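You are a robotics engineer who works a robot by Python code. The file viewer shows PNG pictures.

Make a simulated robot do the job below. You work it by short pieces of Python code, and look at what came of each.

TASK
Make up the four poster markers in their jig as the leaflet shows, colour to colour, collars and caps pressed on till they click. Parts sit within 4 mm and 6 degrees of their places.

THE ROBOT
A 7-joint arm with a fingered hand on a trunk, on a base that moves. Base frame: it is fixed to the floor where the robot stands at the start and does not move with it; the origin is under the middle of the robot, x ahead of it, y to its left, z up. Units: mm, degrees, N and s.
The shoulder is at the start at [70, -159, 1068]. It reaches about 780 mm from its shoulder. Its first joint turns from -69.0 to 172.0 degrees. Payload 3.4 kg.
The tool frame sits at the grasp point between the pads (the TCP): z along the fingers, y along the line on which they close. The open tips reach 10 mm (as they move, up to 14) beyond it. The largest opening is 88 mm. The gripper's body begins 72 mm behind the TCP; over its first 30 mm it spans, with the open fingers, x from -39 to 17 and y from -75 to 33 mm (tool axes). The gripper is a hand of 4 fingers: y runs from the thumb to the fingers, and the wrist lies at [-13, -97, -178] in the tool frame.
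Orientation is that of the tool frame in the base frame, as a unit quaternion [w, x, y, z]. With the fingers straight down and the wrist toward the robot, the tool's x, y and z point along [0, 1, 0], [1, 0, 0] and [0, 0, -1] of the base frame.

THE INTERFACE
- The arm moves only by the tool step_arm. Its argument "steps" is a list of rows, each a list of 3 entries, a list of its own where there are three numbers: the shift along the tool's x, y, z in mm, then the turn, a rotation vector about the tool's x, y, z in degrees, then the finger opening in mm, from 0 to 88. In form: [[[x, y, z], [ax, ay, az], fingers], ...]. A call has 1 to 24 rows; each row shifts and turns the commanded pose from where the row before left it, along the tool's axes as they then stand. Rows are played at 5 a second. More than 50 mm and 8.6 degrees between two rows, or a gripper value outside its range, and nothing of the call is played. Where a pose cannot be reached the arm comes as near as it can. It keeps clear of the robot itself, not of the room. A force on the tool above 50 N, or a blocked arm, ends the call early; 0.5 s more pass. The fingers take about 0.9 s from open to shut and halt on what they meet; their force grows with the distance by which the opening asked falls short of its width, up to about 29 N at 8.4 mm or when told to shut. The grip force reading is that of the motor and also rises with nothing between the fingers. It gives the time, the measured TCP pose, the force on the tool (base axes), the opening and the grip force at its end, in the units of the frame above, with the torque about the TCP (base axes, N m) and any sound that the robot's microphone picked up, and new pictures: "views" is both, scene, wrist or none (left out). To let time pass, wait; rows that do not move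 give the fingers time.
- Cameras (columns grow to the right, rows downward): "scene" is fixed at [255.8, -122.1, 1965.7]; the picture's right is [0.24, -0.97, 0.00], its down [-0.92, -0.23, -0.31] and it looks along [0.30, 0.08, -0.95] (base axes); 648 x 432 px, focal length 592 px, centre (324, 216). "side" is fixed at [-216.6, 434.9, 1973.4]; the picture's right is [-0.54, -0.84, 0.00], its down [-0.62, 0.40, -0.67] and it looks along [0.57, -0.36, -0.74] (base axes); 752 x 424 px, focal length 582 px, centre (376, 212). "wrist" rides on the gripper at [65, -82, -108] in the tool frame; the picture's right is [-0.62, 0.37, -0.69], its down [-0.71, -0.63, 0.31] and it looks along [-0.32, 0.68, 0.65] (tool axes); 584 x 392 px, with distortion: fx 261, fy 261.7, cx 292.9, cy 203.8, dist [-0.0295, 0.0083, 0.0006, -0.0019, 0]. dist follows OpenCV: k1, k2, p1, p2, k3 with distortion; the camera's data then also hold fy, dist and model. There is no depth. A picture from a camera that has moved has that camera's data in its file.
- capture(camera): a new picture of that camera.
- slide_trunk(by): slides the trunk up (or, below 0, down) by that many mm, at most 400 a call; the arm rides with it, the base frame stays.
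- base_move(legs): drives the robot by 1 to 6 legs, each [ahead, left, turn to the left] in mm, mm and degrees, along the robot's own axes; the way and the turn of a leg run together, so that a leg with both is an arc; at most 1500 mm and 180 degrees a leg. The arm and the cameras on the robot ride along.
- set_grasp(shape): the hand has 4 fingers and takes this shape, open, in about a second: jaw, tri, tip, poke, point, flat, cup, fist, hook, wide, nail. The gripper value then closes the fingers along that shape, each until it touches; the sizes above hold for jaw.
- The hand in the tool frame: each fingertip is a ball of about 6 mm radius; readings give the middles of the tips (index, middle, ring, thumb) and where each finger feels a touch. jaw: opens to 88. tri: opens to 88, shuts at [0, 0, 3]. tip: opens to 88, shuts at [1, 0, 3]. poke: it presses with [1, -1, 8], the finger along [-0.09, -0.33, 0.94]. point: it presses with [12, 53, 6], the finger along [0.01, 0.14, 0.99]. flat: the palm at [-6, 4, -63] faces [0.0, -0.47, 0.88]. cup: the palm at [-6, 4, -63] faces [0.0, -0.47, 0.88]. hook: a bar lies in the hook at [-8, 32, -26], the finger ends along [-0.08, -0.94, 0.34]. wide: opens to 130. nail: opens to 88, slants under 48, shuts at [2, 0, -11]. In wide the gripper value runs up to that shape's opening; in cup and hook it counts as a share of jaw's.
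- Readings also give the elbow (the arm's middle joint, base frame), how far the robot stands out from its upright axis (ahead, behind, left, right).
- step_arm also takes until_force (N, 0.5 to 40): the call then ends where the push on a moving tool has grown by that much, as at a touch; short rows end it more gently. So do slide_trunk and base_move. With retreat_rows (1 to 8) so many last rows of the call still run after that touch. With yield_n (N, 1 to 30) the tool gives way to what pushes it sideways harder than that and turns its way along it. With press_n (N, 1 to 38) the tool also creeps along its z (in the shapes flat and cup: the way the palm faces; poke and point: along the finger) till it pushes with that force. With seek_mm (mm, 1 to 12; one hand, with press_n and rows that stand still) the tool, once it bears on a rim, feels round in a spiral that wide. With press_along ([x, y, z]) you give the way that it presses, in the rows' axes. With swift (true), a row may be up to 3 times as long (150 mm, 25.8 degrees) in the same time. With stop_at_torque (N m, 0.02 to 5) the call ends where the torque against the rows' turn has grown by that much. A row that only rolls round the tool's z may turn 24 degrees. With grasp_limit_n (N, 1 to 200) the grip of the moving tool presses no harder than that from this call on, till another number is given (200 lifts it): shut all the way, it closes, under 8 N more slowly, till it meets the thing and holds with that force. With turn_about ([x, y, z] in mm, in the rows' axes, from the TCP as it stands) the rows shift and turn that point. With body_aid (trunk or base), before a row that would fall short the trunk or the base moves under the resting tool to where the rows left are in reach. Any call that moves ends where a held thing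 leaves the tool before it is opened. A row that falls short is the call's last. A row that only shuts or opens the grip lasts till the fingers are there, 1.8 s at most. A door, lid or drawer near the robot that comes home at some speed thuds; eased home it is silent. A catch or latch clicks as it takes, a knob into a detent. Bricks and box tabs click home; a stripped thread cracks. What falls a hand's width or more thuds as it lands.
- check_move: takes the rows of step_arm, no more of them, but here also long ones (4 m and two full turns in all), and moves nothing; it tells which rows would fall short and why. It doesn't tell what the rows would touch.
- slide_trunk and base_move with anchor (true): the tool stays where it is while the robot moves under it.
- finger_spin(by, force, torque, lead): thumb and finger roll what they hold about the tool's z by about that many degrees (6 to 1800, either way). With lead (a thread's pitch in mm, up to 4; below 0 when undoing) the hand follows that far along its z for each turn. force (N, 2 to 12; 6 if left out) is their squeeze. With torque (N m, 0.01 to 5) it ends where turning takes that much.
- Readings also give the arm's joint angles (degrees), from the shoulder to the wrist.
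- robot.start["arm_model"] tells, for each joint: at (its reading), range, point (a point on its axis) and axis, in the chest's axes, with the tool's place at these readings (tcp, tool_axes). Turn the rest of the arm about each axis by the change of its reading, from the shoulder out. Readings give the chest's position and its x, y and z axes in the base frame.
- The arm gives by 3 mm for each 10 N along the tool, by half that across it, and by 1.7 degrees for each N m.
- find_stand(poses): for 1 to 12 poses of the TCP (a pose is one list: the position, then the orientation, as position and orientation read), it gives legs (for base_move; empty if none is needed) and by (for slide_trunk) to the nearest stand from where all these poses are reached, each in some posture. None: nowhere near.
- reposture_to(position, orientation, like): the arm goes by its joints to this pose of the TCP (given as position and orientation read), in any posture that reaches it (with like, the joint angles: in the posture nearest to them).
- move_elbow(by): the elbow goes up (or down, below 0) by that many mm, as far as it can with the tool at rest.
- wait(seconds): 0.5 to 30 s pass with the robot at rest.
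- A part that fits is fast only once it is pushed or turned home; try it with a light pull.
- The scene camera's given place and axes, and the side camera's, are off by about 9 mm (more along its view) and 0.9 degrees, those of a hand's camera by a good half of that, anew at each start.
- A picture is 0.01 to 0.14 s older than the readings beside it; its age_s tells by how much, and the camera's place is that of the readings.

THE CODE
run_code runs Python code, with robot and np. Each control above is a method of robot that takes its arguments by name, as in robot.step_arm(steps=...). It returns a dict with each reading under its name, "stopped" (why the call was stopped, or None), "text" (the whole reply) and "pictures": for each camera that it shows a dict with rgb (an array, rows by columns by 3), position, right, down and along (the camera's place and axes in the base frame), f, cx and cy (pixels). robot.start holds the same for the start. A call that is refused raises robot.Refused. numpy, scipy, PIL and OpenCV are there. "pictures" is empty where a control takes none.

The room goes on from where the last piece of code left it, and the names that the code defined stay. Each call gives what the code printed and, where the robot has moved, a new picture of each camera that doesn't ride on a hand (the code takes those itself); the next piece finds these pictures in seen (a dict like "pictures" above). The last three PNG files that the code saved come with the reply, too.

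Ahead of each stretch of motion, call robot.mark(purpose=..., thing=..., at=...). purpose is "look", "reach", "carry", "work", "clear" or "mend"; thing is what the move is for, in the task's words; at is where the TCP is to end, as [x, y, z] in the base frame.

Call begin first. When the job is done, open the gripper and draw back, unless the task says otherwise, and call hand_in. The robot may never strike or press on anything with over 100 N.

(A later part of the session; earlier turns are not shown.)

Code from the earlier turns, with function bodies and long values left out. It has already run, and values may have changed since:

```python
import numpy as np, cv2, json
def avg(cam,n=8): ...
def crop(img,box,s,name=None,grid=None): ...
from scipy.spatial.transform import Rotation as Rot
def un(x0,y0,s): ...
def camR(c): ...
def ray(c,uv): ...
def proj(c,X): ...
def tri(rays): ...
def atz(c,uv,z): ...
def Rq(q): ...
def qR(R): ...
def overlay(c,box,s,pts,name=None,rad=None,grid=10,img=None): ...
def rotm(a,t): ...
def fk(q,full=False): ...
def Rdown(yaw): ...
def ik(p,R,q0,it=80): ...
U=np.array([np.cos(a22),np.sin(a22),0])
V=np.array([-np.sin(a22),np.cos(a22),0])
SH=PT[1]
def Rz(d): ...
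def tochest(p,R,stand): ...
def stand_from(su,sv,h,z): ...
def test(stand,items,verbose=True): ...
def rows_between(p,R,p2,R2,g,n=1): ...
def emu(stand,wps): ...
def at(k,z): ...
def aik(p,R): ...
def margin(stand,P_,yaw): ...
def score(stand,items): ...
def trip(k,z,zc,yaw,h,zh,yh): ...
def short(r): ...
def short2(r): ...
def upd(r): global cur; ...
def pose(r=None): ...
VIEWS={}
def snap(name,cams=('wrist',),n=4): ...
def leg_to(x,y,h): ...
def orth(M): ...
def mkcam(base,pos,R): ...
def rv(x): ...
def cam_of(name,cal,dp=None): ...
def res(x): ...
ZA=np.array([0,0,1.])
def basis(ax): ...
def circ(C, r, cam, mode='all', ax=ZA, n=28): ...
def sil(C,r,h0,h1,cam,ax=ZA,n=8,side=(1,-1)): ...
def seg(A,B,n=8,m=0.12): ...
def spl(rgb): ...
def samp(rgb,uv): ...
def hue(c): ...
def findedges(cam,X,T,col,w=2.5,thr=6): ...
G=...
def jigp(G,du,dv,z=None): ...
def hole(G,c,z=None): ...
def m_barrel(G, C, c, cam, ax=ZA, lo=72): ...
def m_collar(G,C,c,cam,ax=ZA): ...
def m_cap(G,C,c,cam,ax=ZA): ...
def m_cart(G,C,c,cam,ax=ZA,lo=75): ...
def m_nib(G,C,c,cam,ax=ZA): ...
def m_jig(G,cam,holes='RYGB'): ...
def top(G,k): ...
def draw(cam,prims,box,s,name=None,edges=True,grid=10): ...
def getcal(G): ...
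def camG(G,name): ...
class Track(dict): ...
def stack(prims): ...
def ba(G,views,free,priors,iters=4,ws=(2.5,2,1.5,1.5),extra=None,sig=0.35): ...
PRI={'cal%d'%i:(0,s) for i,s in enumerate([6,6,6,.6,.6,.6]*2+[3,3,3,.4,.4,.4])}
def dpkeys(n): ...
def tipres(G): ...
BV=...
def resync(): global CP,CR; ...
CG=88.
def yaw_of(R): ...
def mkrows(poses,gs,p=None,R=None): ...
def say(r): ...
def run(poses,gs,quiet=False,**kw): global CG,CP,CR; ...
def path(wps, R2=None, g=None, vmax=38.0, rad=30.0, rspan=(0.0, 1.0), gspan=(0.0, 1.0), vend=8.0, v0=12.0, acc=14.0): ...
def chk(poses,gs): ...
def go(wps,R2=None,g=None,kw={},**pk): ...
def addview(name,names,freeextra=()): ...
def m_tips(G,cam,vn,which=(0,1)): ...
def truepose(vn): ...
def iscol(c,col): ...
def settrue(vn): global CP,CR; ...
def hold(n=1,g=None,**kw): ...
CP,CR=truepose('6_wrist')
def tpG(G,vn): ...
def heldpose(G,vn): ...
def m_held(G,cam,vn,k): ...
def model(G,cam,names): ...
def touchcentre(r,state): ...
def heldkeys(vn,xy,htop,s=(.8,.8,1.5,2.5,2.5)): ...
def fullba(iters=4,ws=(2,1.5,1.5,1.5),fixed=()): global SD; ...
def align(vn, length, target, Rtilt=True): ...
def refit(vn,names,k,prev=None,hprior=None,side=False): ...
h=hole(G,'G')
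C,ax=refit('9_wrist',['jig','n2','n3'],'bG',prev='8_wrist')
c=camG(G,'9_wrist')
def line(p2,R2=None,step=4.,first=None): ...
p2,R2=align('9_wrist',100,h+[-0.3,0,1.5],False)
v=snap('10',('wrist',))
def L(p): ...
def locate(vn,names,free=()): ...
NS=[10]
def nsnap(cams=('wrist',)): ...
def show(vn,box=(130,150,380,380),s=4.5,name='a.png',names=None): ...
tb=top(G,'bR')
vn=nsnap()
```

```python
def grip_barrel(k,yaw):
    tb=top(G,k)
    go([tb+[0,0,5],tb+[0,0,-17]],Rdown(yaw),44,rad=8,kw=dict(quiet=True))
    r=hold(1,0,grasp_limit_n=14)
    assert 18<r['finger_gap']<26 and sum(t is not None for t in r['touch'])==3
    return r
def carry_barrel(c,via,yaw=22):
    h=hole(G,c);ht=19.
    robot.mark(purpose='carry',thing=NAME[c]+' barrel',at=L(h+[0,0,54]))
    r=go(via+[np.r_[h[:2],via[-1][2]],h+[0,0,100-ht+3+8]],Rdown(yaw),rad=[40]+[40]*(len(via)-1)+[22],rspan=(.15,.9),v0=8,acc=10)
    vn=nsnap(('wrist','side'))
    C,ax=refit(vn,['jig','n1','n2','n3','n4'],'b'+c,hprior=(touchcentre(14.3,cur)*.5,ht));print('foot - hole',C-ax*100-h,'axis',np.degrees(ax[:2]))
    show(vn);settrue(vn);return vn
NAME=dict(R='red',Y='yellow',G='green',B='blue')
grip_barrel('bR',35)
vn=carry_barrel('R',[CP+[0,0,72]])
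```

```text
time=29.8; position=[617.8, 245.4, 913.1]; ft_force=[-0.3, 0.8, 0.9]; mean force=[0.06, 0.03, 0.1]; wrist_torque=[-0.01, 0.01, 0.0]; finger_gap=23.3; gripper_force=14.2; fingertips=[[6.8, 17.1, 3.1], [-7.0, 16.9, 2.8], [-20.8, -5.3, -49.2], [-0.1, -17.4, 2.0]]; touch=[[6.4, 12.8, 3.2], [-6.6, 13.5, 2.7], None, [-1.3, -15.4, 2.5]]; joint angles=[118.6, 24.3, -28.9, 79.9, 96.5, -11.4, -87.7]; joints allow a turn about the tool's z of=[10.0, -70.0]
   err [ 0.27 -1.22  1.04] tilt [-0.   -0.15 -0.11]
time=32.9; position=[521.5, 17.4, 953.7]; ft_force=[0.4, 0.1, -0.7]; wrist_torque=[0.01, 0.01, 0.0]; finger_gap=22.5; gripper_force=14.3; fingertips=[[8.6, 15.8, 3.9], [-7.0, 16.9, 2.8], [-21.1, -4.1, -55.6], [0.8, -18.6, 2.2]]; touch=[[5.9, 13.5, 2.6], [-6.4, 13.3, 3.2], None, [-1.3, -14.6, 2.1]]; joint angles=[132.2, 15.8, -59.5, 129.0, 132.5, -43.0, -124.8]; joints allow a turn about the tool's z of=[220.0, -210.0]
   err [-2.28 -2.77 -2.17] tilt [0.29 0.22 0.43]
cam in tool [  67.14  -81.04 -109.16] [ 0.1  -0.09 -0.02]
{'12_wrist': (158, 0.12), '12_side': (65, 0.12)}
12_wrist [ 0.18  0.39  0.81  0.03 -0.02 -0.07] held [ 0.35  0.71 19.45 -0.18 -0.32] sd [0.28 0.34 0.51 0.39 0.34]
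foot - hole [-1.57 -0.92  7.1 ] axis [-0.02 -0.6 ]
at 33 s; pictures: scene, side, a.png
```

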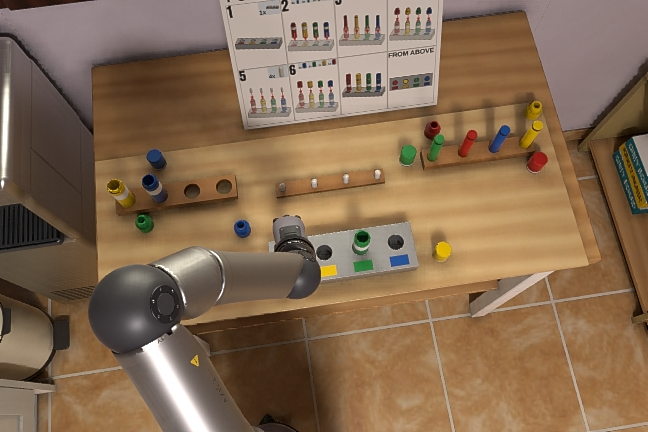

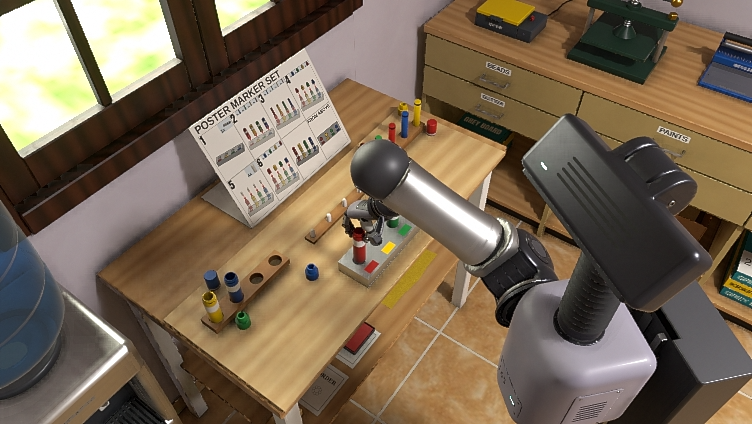

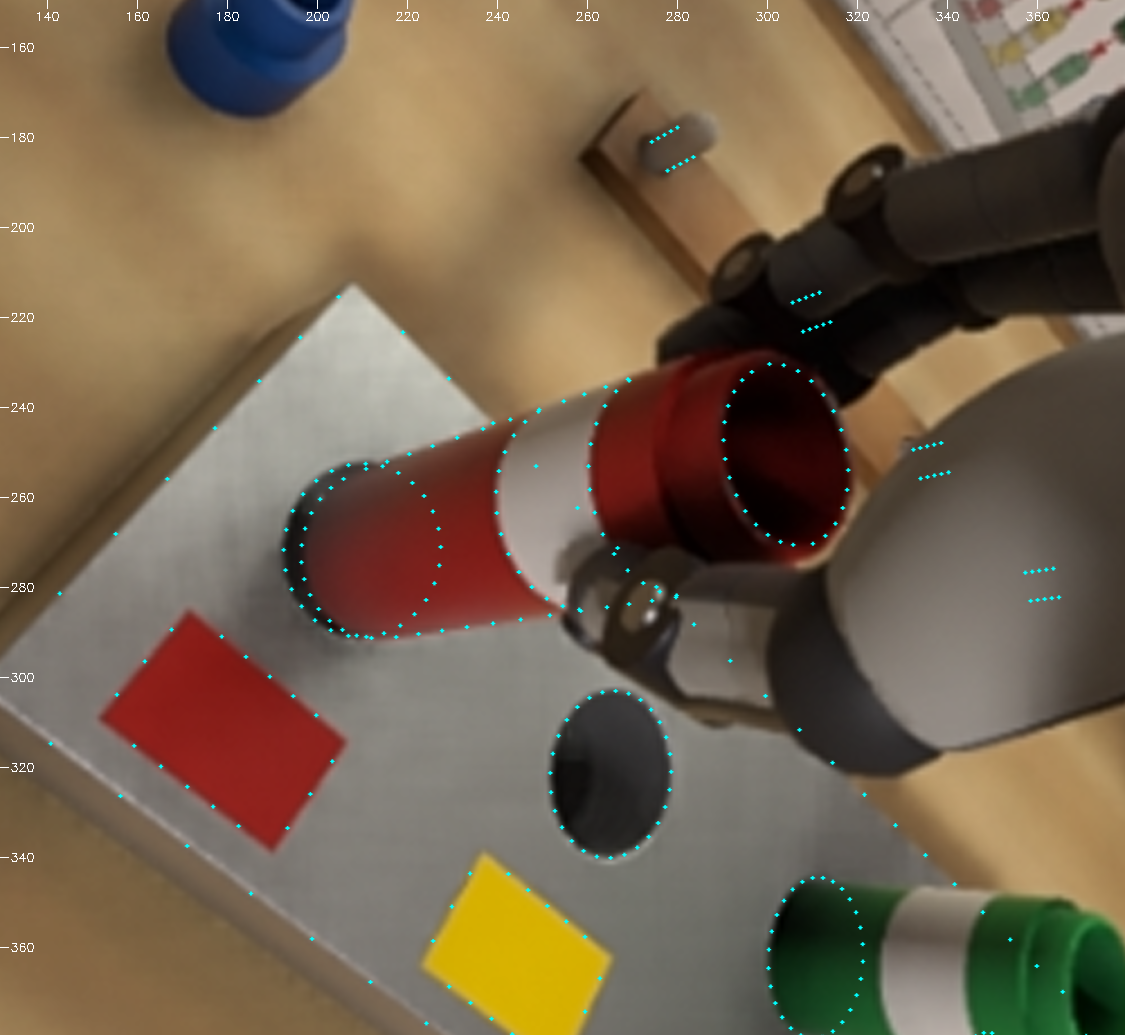

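```python
KP=np.diag([1.2**2]*3+[np.radians(.25)**2]*3);KR=np.diag([1.0**2]*3+[np.radians(.2)**2]*3)
def skew(a): return np.array([[0,-a[2],a[1]],[a[2],0,-a[0]],[-a[1],a[0],0]])
def kf_update(pm,Rm,Rn=None):
    global CP,CR,KP
    y=np.r_[pm-CP,Rot.from_matrix(Rm@CR.T).as_rotvec()];K=KP@np.linalg.inv(KP+(KR if Rn is None else Rn));d=K@y
    CP=CP+d[:3];CR=Rot.from_rotvec(d[3:]).as_matrix()@CR;KP=(np.eye(6)-K)@KP
def run(poses,gs,quiet=False,**kw):
    global CP,CR,CG,KP
    for i in range(0,len(poses),24):
        ps=poses[i:i+24];rows=mkrows(ps,gs[i:i+24]);r=upd(robot.step_arm(steps=rows,views='none',**kw))
        pe,Re=ps[-1];CG=gs[i:i+24][-1];pm,Rm=pose();err=pm-pe;tilt=np.degrees(Rot.from_matrix(Rm@Re.T).as_rotvec())
        moved=np.linalg.norm(pe-CP)>1e-6
        F=np.eye(6);F[:3,3:]=-skew(pe-CP);KP=F@KP@F.T+np.diag([.15**2]*3+[np.radians(.02)**2]*3)
        if r['stopped'] or 'press_n' in kw:
            KP[2,2]+=100.**2;KP[:2,:2]+=np.eye(2)*(.3**2 if 'seek_mm' not in kw else 25)
        if 'yield_n' in kw or np.linalg.norm(err[:2])>5: KP+=np.diag([100.]*3+[np.radians(2)**2]*3)
        CP,CR=pe.copy(),Re.copy()
        if moved or 'press_n' in kw: kf_update(pm,Rm)
        if not quiet: say(r);print('   err',err,'tilt',tilt)
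        if r['stopped']: break
    return r
def settrue(vn):
    global TP,TR
    TP,TR=truepose(vn);print('true-cmd',TP-CP,np.degrees(Rot.from_matrix(TR@CR.T).as_rotvec()))
def tocmd(p,R,gain=.5):
    # allow for the part of the present following error that tends to last
    return p-gain*(TP-CP),Rot.from_rotvec(-gain*Rot.from_matrix(TR@CR.T).as_rotvec()).as_matrix()@R
def say(r):
    skip={'text','pictures','orientation','shape','elbow','trunk travel left (down, up)','robot x, y, heading','stands out','chest position','chest axes',"joints allow a turn about the tool's z of",'wrist_torque'}
    print('; '.join('%s=%s'%(k,v) for k,v in r.items() if k not in skip and v is not None and not k.startswith('stopped in')))
TP,TR=truepose(vn);CP=TP+np.array([.6,.6,.4]);CR=Rot.from_rotvec(np.radians([-.15,-.1,-.2])).as_matrix()@TR
def insert_barrel(vn,c):
    h=hole(G,c);p2,R2=tocmd(*align(vn,100,h+[0,0,4]))
    r=run(*line(p2+[0,0,-38],R2,4.8,first=p2),until_force=4)
    z=cur['position'][2];print('depth',p2[2]-4-z);return p2[2]-4-z
d=insert_barrel(vn,'R')
vn=nsnap();crop(VIEWS[vn]['rgb'],(160,200,340,350),5,'a.png');
```

```text
stopped=stopped in row 9: the force on the tool changed by as much as was asked; the commanded pose now lies on the row's line, as far along as the tool got; time=35.4; position=[523.4, 19.4, 917.5]; ft_force=[0.0, 0.2, 0.7]; finger_gap=22.6; gripper_force=13.9; fingertips=[[8.6, 15.8, 3.9], [-7.4, 16.4, 2.9], [-21.1, -4.1, -55.6], [1.2, -20.0, 3.0]]; touch=[[5.7, 12.6, 2.6], [-5.7, 12.6, 3.6], None, [0.2, -15.8, 3.2]]; joint angles=[125.1, 19.3, -54.4, 125.9, 140.0, -45.1, -128.8]
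   err [-0.16 -0.49  3.87] tilt [ 0.18 -0.04  0.01]
depth 30.126277742638422
cam in tool [  64.88  -81.53 -107.97] [-0.05 -0.02  0.13]
at 35 s; pictures: scene, side, a.png
```

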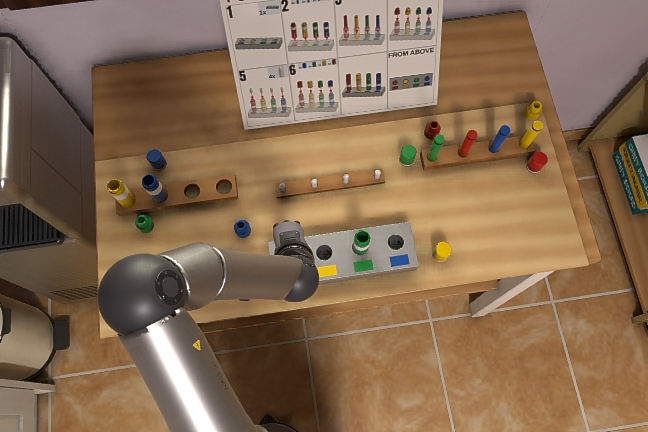

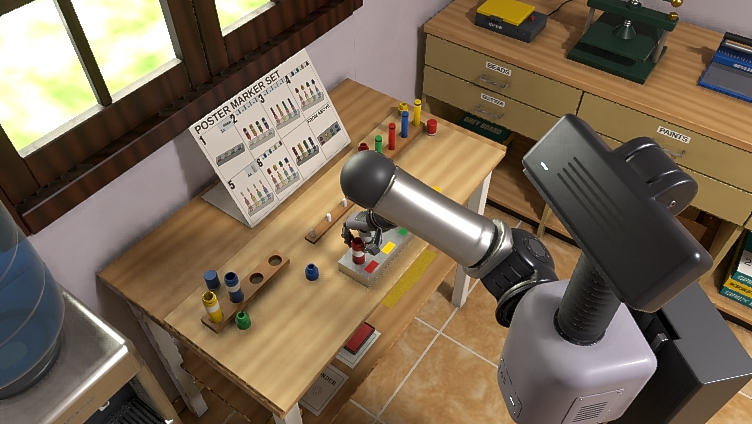

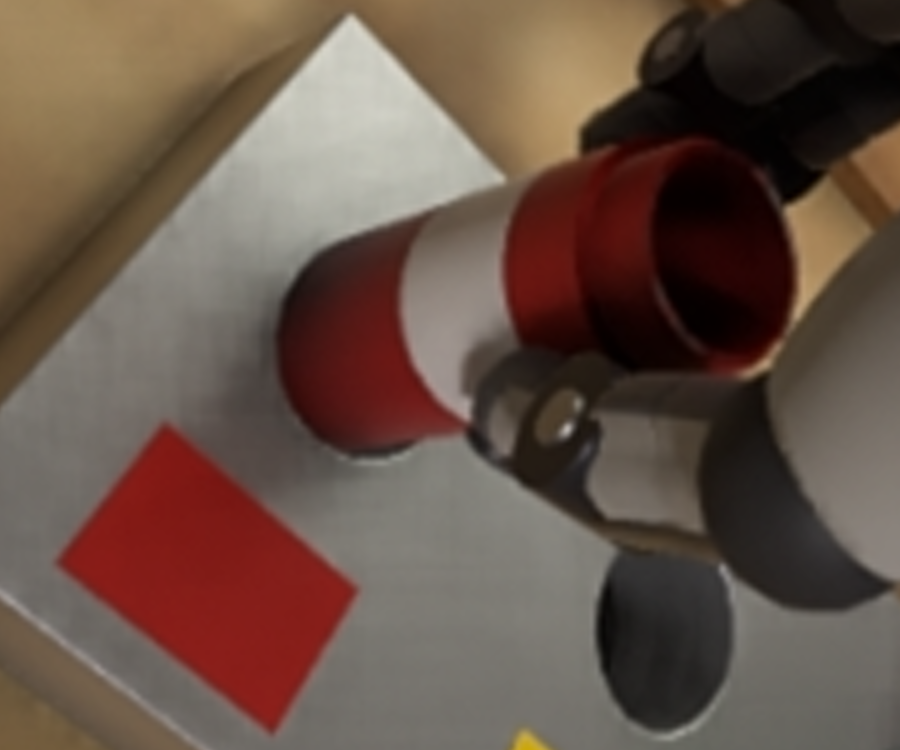

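```python
def next_barrel(prev,c,yaw,names):
    robot.mark(purpose='clear',thing=NAME[prev]+' barrel',at=L(CP+[0,0,45]))
    hold(1,48,quiet=True)
    tb=top(G,'b'+c)
    robot.mark(purpose='reach',thing=NAME[c]+' barrel',at=L(tb+[0,0,-17]))
    r=go([CP+[0,0,60],tb+[0,0,48],tb+[0,0,18]],Rdown(yaw),50,rad=[26,22],rspan=(.12,.9))
    vn=nsnap();locate(vn,names);d=TR.T@(tb-TP);print('top in tool',d);assert np.hypot(*d[:2])<4
    return vn
def grip_barrel(k,yaw):
    p2,R2=tocmd(top(G,k)+[0,0,-17],Rdown(yaw))
    go([p2+[0,0,22],p2],R2,44,rad=8,kw=dict(quiet=True))
    r=hold(1,0,grasp_limit_n=14)
    assert 18<r['finger_gap']<26 and sum(t is not None for t in r['touch'])==3
    return r
next_barrel('R','B',38,['bY','bB','capB','colG'])
grip_barrel('bB',38)
def carry_barrel(c,zc,yaw=22):
    h=hole(G,c);ht=19.5
    robot.mark(purpose='carry',thing=NAME[c]+' barrel',at=L(h+[0,0,54]))
    r=go([np.r_[CP[:2],zc-15],np.r_[h[:2],zc],h+[0,0,100-ht+3+8]],Rdown(yaw),rad=[70,26],rspan=(.15,.85),v0=8,acc=10)
    vn=nsnap(('wrist','side'))
    C,ax=refit(vn,['jig'],'b'+c,hprior=(touchcentre(14.3,cur)*.5,ht));print('foot - hole',C-ax*100-h,'axis',np.degrees(ax[:2]))
    show(vn);settrue(vn);return vn
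vn=carry_barrel('B',1042)
```

```text
time=40.0; position=[596.5, 308.6, 947.4]; ft_force=[0.3, -0.1, -0.3]; finger_gap=49.6; gripper_force=0.0; fingertips=[[7.1, 30.8, 2.6], [-7.4, 30.8, 2.5], [-21.5, -6.7, -47.2], [0.2, -32.0, 2.7]]; joint angles=[116.3, 12.5, -33.8, 75.1, 75.8, -17.1, -56.3]
   err [3.26 1.26 0.86] tilt [-0.05 -0.36  0.05]
cam in tool [  65.2   -81.19 -108.96] [ 0.03 -0.15  0.11]
{'14_wrist': (135, 0.25)}
14_wrist [-0.65  0.15  0.21  0.03  0.02 -0.07]
true-cmd [1.05 0.99 0.54] [-0.03 -0.2   0.08]
top in tool [ 0.57 -3.01 19.06]
time=43.1; position=[593.0, 307.4, 910.7]; ft_force=[0.2, -0.2, 0.2]; mean force=[0.05, 0.07, -0.04]; finger_gap=23.4; gripper_force=10.8; fingertips=[[6.5, 16.9, 3.2], [-6.2, 15.4, 2.8], [-20.8, -5.4, -51.5], [0.1, -19.0, 1.2]]; touch=[[6.2, 12.0, 3.2], [-5.3, 13.3, 2.7], None, [-0.8, -15.3, 1.7]]; joint angles=[113.2, 16.6, -27.9, 73.2, 78.1, -12.7, -61.9]
   err [ 0.36  0.46 -0.45] tilt [-0.05  0.22 -0.06]
time=48.6; position=[602.1, -176.8, 956.4]; ft_force=[0.3, -0.2, -0.3]; finger_gap=20.7; gripper_force=13.9; fingertips=[[8.4, 14.5, 3.1], [-6.3, 15.0, 3.0], [-20.4, -4.3, -55.2], [0.8, -18.6, 2.2]]; touch=[[5.6, 10.6, 2.4], [-6.4, 11.6, 3.0], None, [0.5, -15.7, 1.6]]; joint angles=[147.8, 47.7, -86.9, 101.5, 101.8, -48.7, -120.1]
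   err [-0.28 -2.19  1.03] tilt [0.22 0.13 0.17]
cam in tool [  67.74  -81.61 -109.55] [ 0.05 -0.15  0.13]
{'15_wrist': (186, 0.12), '15_side': (67, 0.25)}
15_wrist [-0.81  0.87  0.01  0.06  0.01 -0.07] held [-0.98 -0.65 20.39 -0.65 -0.88] sd [0.28 0.33 0.51 0.2  0.19]
foot - hole [-0.73 -0.77  9.94] axis [-0.44 -1.22]
true-cmd [-1.09 -0.77  0.79] [0.27 0.11 0.1 ]
at 49 s; pictures: scene, side, a.png
```

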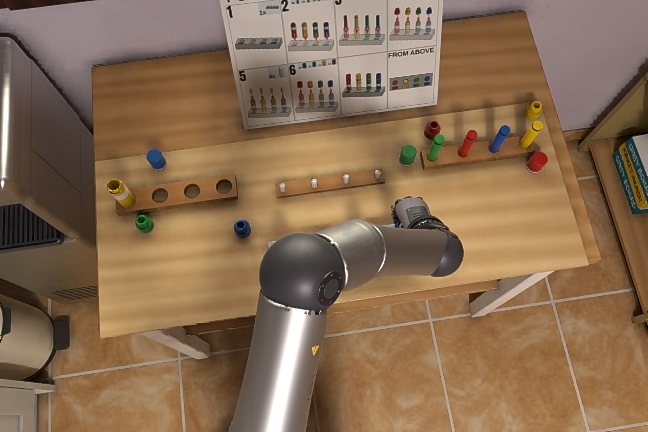

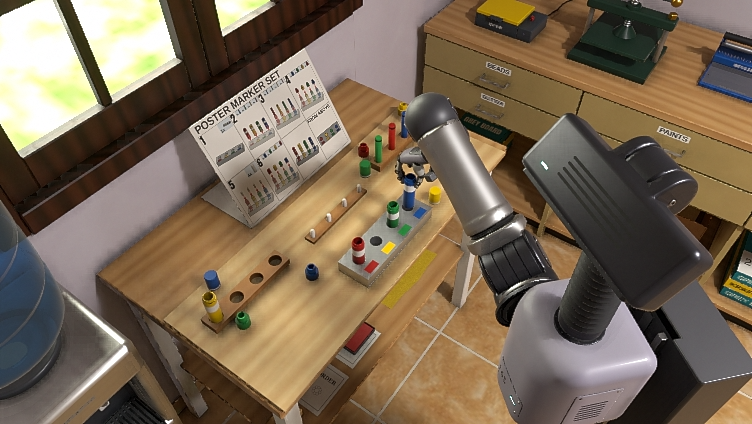

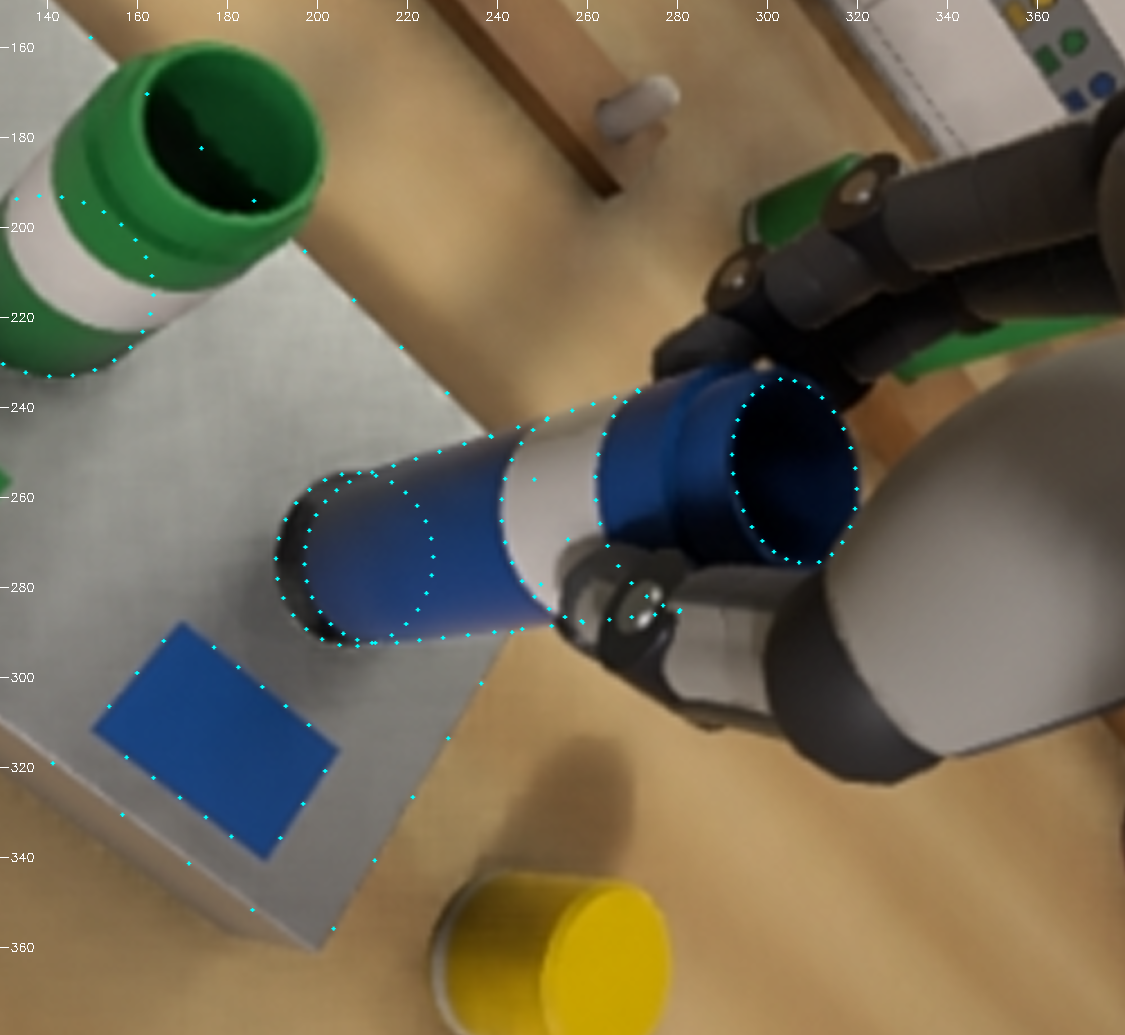

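```python
d=insert_barrel(vn,'B');assert 27<d<33
next_barrel('B','Y',42,['bY','capB','colG'])
grip_barrel('bY',42)
vn=carry_barrel('Y',1046)
```

```text
stopped=stopped in row 9: the force on the tool changed by as much as was asked; the commanded pose now lies on the row's line, as far along as the tool got; time=51.2; position=[602.8, -172.5, 916.8]; ft_force=[-0.9, 0.5, 1.1]; finger_gap=20.7; gripper_force=13.9; fingertips=[[7.5, 15.4, 3.2], [-8.6, 16.1, 4.4], [-20.4, -4.3, -55.2], [-0.1, -18.6, 1.8]]; touch=[[5.5, 12.1, 3.4], [-7.1, 13.4, 3.5], None, [-1.2, -15.4, 2.3]]; joint angles=[146.6, 52.9, -81.9, 99.0, 106.0, -44.6, -125.5]
   err [-0.39  0.52  4.74] tilt [ 0.09 -0.13  0.05]
depth 29.260173581837535
time=57.7; position=[567.0, 367.7, 947.0]; ft_force=[0.0, 0.3, 0.6]; finger_gap=50.1; gripper_force=0.0; fingertips=[[7.7, 30.8, 3.0], [-6.2, 31.4, 2.8], [-21.2, -6.0, -47.5], [-0.4, -31.2, 2.8]]; joint angles=[109.4, 4.2, -38.2, 67.4, 74.4, -22.8, -44.5]
   err [-1.87 -0.09  0.46] tilt [0.09 0.21 0.1 ]
cam in tool [  64.98  -80.9  -107.13] [ 0.06 -0.22  0.04]
{'16_wrist': (78, 0.25)}
16_wrist [-0.01 -0.25 -0.89 -0.02 -0.07 -0.11]
true-cmd [-1.17 -0.3  -0.76] [ 0.05  0.1  -0.07]
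top in tool [-1.05  1.65 17.57]
time=60.5; position=[568.0, 368.5, 910.5]; ft_force=[-0.5, 0.7, 0.2]; mean force=[0.02, 0.15, 0.15]; finger_gap=23.2; gripper_force=10.7; fingertips=[[7.3, 16.5, 3.6], [-7.5, 16.5, 2.4], [-21.3, -5.7, -49.0], [-1.3, -18.8, 1.9]]; touch=[[6.2, 13.4, 3.8], [-5.5, 12.8, 3.3], None, [0.0, -15.3, 2.1]]; joint angles=[105.2, 6.7, -34.6, 64.2, 75.9, -18.9, -47.2]
   err [-1.14  0.47 -0.84] tilt [ 0.05 -0.17 -0.1 ]
time=65.9; position=[550.5, -44.5, 952.0]; ft_force=[0.3, -0.1, 0.2]; finger_gap=22.5; gripper_force=10.1; fingertips=[[6.7, 15.6, 2.7], [-7.3, 16.2, 3.5], [-21.7, -3.2, -55.0], [-0.2, -18.7, 1.4]]; touch=[[6.3, 13.1, 4.0], [-5.2, 12.1, 2.6], None, [0.7, -14.6, 2.2]]; joint angles=[142.7, 29.9, -67.9, 122.5, 124.1, -39.9, -132.6]
   err [ 0.52  0.26 -3.37] tilt [ 0.13 -0.22  0.17]
cam in tool [  65.91  -81.85 -110.43] [ 0.09 -0.16  0.09]
{'17_wrist': (148, 0.12), '17_side': (46, 0.25)}
17_wrist [ 0.72  0.06  1.44  0.02 -0.01 -0.07] held [ 0.07  0.25 21.33 -0.17  0.93] sd [0.31 0.34 0.52 0.43 0.42]
foot - hole [0.51 0.42 7.9 ] axis [0.69 0.04]
true-cmd [ 1.06  0.29 -0.75] [ 0.09 -0.2   0.08]
at 66 s; pictures: scene, side, a.png
```

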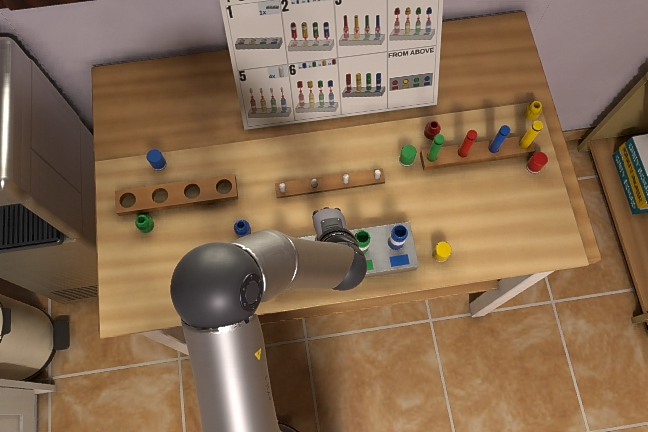

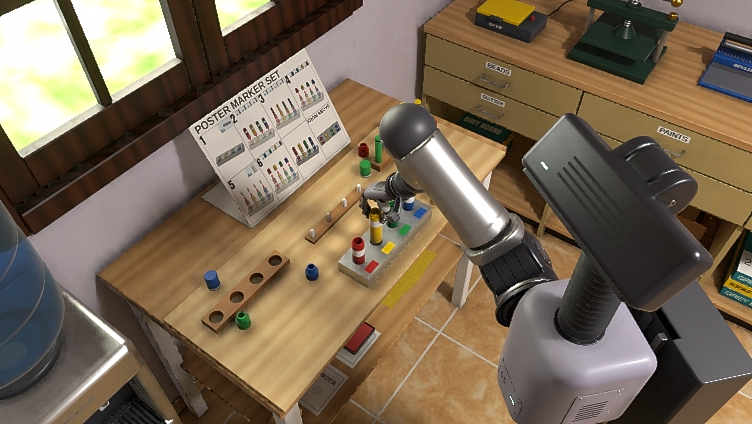

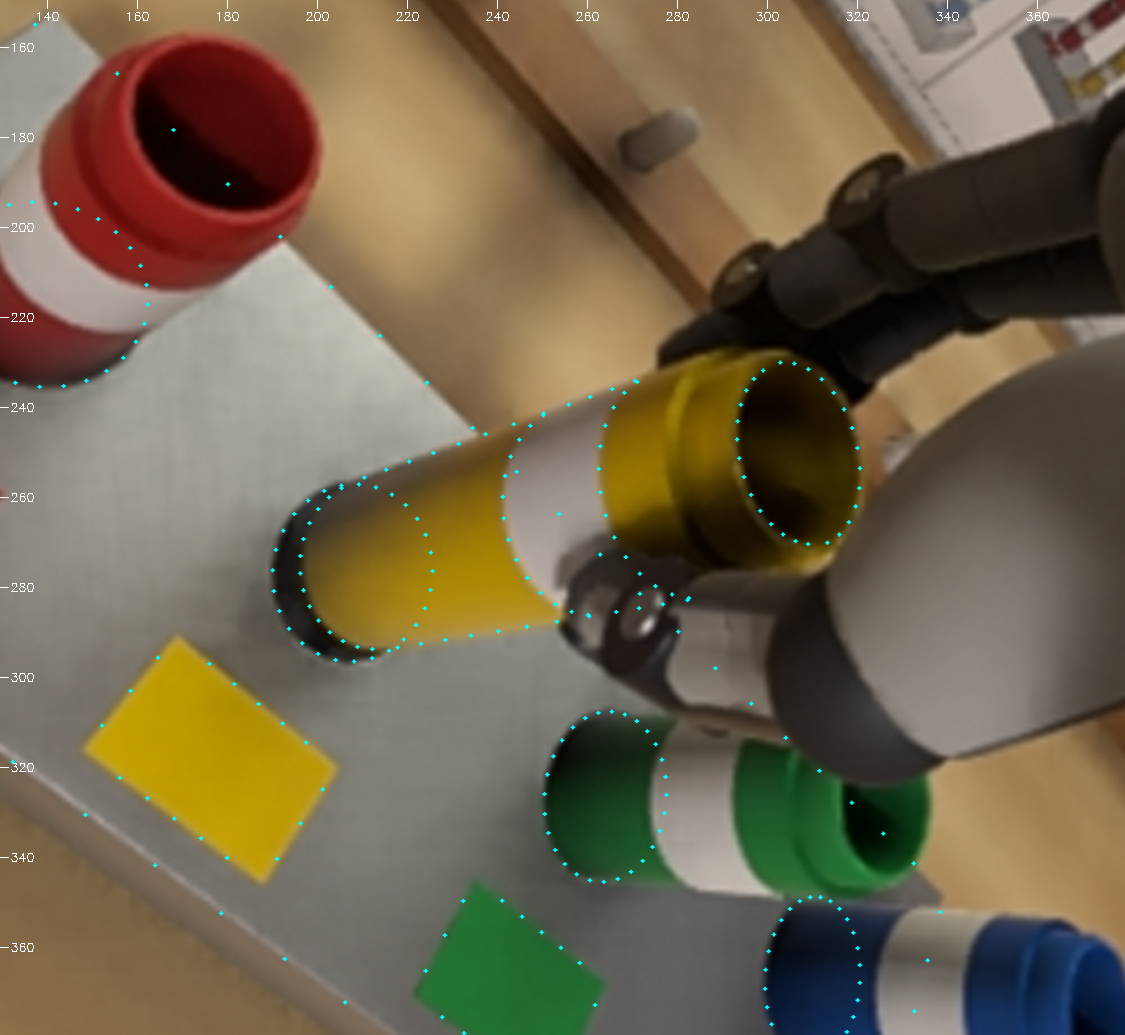

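```python
d=insert_barrel(vn,'Y');assert 27<d<33
def curstand():
    x,y,h=cur['robot x, y, heading'];return (x,y,h,cur['chest position'][2])
def emu(stand,wps):
    cs=curstand();p,R=CP,CR;rows=[]
    for P_,yaw in wps:
        pc,Rc=tochest(np.array(P_,float),Rdown(yaw),stand);pc=Rz(cs[2])@pc+[cs[0],cs[1],cs[3]];Rc=Rz(cs[2])@Rc
        rows+=rows_between(p,R,pc,Rc,50);p,R=pc,Rc
    return robot.check_move(steps=rows)
def at(k,z): return hole(G,k[1],z) if k[0]=='h' else np.r_[G[k+'x'],G[k+'y'],z]
for k in ['hR','hB','cG','cY','colY','colR','capR','capY','colG','colB','capB','n1']: print(k,round(at(k,0)@U),round(at(k,0)@V),end='; ')
cs=curstand();S_=np.array([cs[0],cs[1],0])+Rz(cs[2])@SH;print('\nshoulder',S_@U,S_@V,cs)
for su,sv in[(130,-330),(130,-400),(140,-480),(160,-480),(150,-540)]:
  for hd in (70,85):
    sd=stand_from(su,sv,hd,cs[3]);print(su,sv,np.round(sd))
    w=trip('cG',930,1050,10,'hG',940,22)+trip('cR',930,1050,10,'hR',940,35)+trip('cY',930,1050,0,'hY',940,30)
    print('  ',short2(emu(sd,w)))
    w=trip('colY',842,1000,0,'hY',945,30)+trip('colR',842,1000,10,'hR',945,35)+trip('capR',855,1020,0,'hR',970,35)+trip('capY',855,1020,22,'hY',970,30)
    print('  ',short2(emu(sd,w)))
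```

```text
stopped=stopped in row 9: the force on the tool changed by as much as was asked; the commanded pose now lies on the row's line, as far along as the tool got; time=68.4; position=[549.7, -43.4, 916.4]; ft_force=[0.3, 0.3, 0.6]; finger_gap=20.8; gripper_force=12.0; fingertips=[[7.5, 16.2, 3.8], [-8.2, 14.7, 2.6], [-21.7, -3.2, -55.0], [-0.2, -18.7, 1.4]]; touch=[[7.1, 12.3, 4.3], [-7.0, 12.1, 3.3], None, [1.0, -15.3, 3.0]]; joint angles=[136.9, 35.3, -62.8, 120.7, 132.6, -42.9, -139.7]
   err [0.51 1.67 4.49] tilt [0.17 0.06 0.11]
depth 29.51287803194498
hR 493 -178; hB 493 -388; cG 665 -497; cY 665 -692; colY 742 -735; colR 730 -513; capR 621 -707; capY 464 -475; colG 612 98; colB 572 -94; capB 744 64; n1 643 -185; 
shoulder 110.46040136239854 -112.51549986618261 (-27.1, -72.8, 69.3, 1203.7)
130 -330 [  73. -269.   70. 1204.]
   ok
Traceback (most recent call last):
  File "code30", line 20, in <module>
    print('  ',short2(emu(sd,w)))
                      ~~~^^^^^^
  File "code30", line 10, in emu
    return robot.check_move(steps=rows)
           ~~~~~~~~~~~~~~~~^^^^^^^^^^^^
Refused: row 17 goes too far
at 68 s; pictures: scene, side
```

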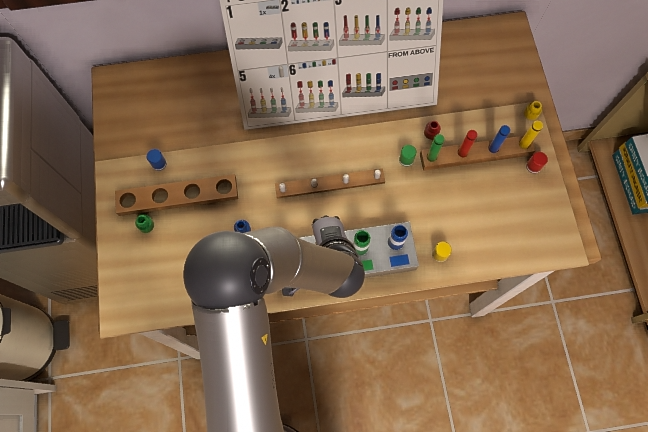

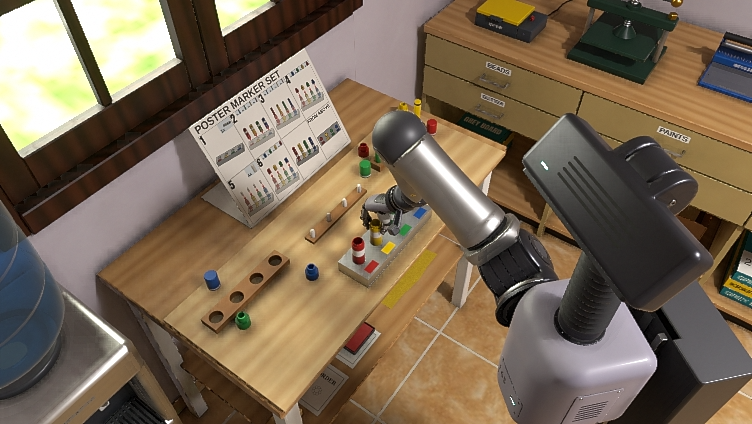

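```python
for su,sv in[(130,-330),(140,-400),(150,-480),(170,-480),(150,-540)]:
  for hd in (70,85):
    sd=stand_from(su,sv,hd,cs[3]);print(su,sv,np.round(sd))
    w=trip('cG',930,1050,10,'hG',940,22)+trip('cR',930,1050,10,'hR',940,35)+trip('cY',930,1050,0,'hY',940,30)
    print('  ',short2(emu(sd,w)))
    w=trip('colR',842,1000,10,'hR',945,35)+trip('colY',842,1000,0,'hY',945,30)
    print('  ',short2(emu(sd,w)))
    w=trip('capR',855,1020,0,'hR',970,35)+trip('capY',855,1020,22,'hY',970,30)
    print('  ',short2(emu(sd,w)))
```

```text
130 -330 [  73. -269.   70. 1204.]
   ok
   row 7, 8, 9, 10 (row 7: the arm is stretched; short by 79.0 mm and 5.0 degrees
   ok
130 -330 [  82. -313.   85. 1204.]
   ok
   row 7, 8, 9, 10 (row 7: the arm is stretched; short by 79.0 mm and 5.0 degrees
   ok
140 -400 [ 108. -330.   70. 1204.]
   ok
   row 7, 8, 9 (row 7: the arm is stretched; short by 20.0 mm and 1.0 degrees
   row 5 (row 5: the arm would meet the robot's body; short by 23.0 mm and 0.0 degrees
140 -400 [ 117. -374.   85. 1204.]
   ok
   row 7, 8, 9 (row 7: the arm is stretched; short by 21.0 mm and 1.0 degrees
   ok
150 -480 [ 147. -401.   70. 1204.]
   row 5, 11 (row 5: the arm would meet the robot's body; short by 83.0 mm and 0.0 degrees
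   ok
   row 5, 7, 8, 9, 10 (row 5: the arm would meet the robot's body; short by 28.0 mm and 0.0 degrees
150 -480 [ 156. -445.   85. 1204.]
   row 13, 14, 15, 16 (row 13: joint 1, 5 at its end (1 is at the shoulder); short by 134.0 mm and 8.0 degrees
   ok
   row 7, 8, 9, 10 (row 7: joint 4 at its end (1 is at the shoulder); short by 82.0 mm and 3.0 degrees
170 -480 [ 166. -393.   70. 1204.]
   row 10, 11 (row 10: the arm would meet the robot's body; short by 104.0 mm and 7.0 degrees
   row 4, 5, 6, 7 (row 4: the arm would meet the robot's body; short by 50.0 mm and 3.0 degrees
   row 5, 7, 8, 9, 10 (row 5: the arm would meet the robot's body; short by 50.0 mm and 0.0 degrees
170 -480 [ 175. -437.   85. 1204.]
   row 17 (row 17: the arm would meet the robot's body; short by 74.0 mm and 0.0 degrees
   ok
   row 7, 8, 9, 10 (row 7: joint 4 at its end (1 is at the shoulder); short by 122.0 mm and 5.0 degrees
150 -540 [ 170. -456.   70. 1204.]
   row 5 (row 5: the arm would meet the robot's body; short by 80.0 mm and 0.0 degrees
   ok
   row 7, 8, 9, 10 (row 7: joint 1, 4 at its end (1 is at the shoulder); short by 31.0 mm and 1.0 degrees
150 -540 [ 179. -500.   85. 1204.]
   row 13, 15 (row 13: joint 1, 5 at its end (1 is at the shoulder); short by 13.0 mm and 1.0 degrees
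   row 9 (row 9: joint 1, 5 at its end (1 is at the shoulder); short by 11.0 mm and 1.0 degrees
   row 7, 8, 9 (row 7: joint 4 at its end (1 is at the shoulder); short by 37.0 mm and 2.0 degrees
at 68 s; pictures: scene, side
```

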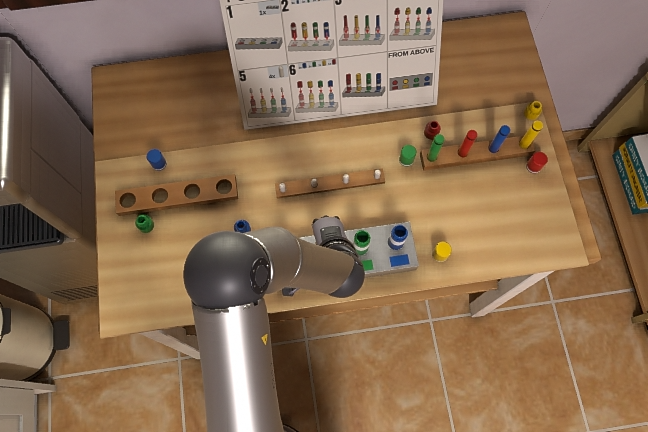

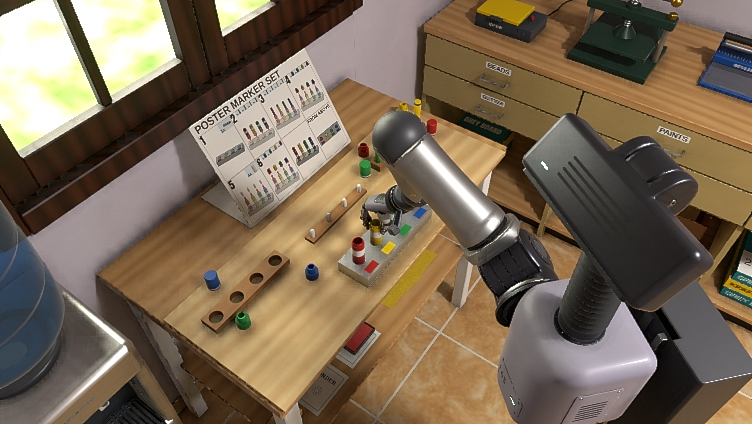

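```python
def base_to(sd):
    global CP,CR,KP
    a=curstand();lg=leg_to(*sd[:3]);r=upd(robot.base_move(legs=[lg]));b=curstand()
    M=Rz(b[2]-a[2]);CP=M@(CP-[a[0],a[1],0])+[b[0],b[1],0];CR=M@CR
    KP=KP+np.diag([3**2,3**2,.5**2,np.radians(.1)**2,np.radians(.1)**2,np.radians(.15)**2]);pm,Rm=pose();print('base',b,'stopped',r['stopped'],'err',pm-CP);kf_update(pm,Rm)
robot.mark(purpose='clear',thing='yellow barrel',at=L(CP+[0,0,65]))
hold(1,48,quiet=True)
go([CP+[0,0,50],CP+U*50+[0,0,72]],Rdown(18),40,rad=22,rspan=(.4,1),gspan=(.5,1))
vn=nsnap(('wrist','scene','side'));VA=vn
SC=stand_from(130,-335,76,1204)
robot.mark(purpose='reach',thing='green cartridge',at=L(top(G,'cG')+[0,0,-4]))
base_to(SC)
vn=nsnap(('wrist','scene','side'));VB=vn
crop(VIEWS[VA]['rgb'],(0,0,584,392),2.3,'a.png',50);crop(VIEWS[VB]['rgb'],(0,0,584,392),2.3,'b.png',50);
```

```text
time=71.5; position=[596.8, -26.7, 990.6]; ft_force=[0.2, -0.1, 0.9]; finger_gap=39.3; gripper_force=0.0; fingertips=[[7.6, 25.9, 3.2], [-7.4, 25.6, 4.2], [-21.3, -6.4, -45.4], [-0.2, -27.5, 1.7]]; joint angles=[146.9, 27.2, -67.1, 114.0, 111.6, -28.7, -114.4]
   err [ 1.09 -0.76  2.2 ] tilt [ 0.09 -0.07  0.07]
cam in tool [  67.15  -82.09 -109.45] [-0.03  0.02  0.03]
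base (77.7, -287.8, 75.5, 1203.9) stopped None err [-0.38 -2.4   0.37]
cam in tool [  65.73  -82.45 -110.37] [-0.02  0.08  0.08]
at 74 s; pictures: scene, side, a.png, b.png
```

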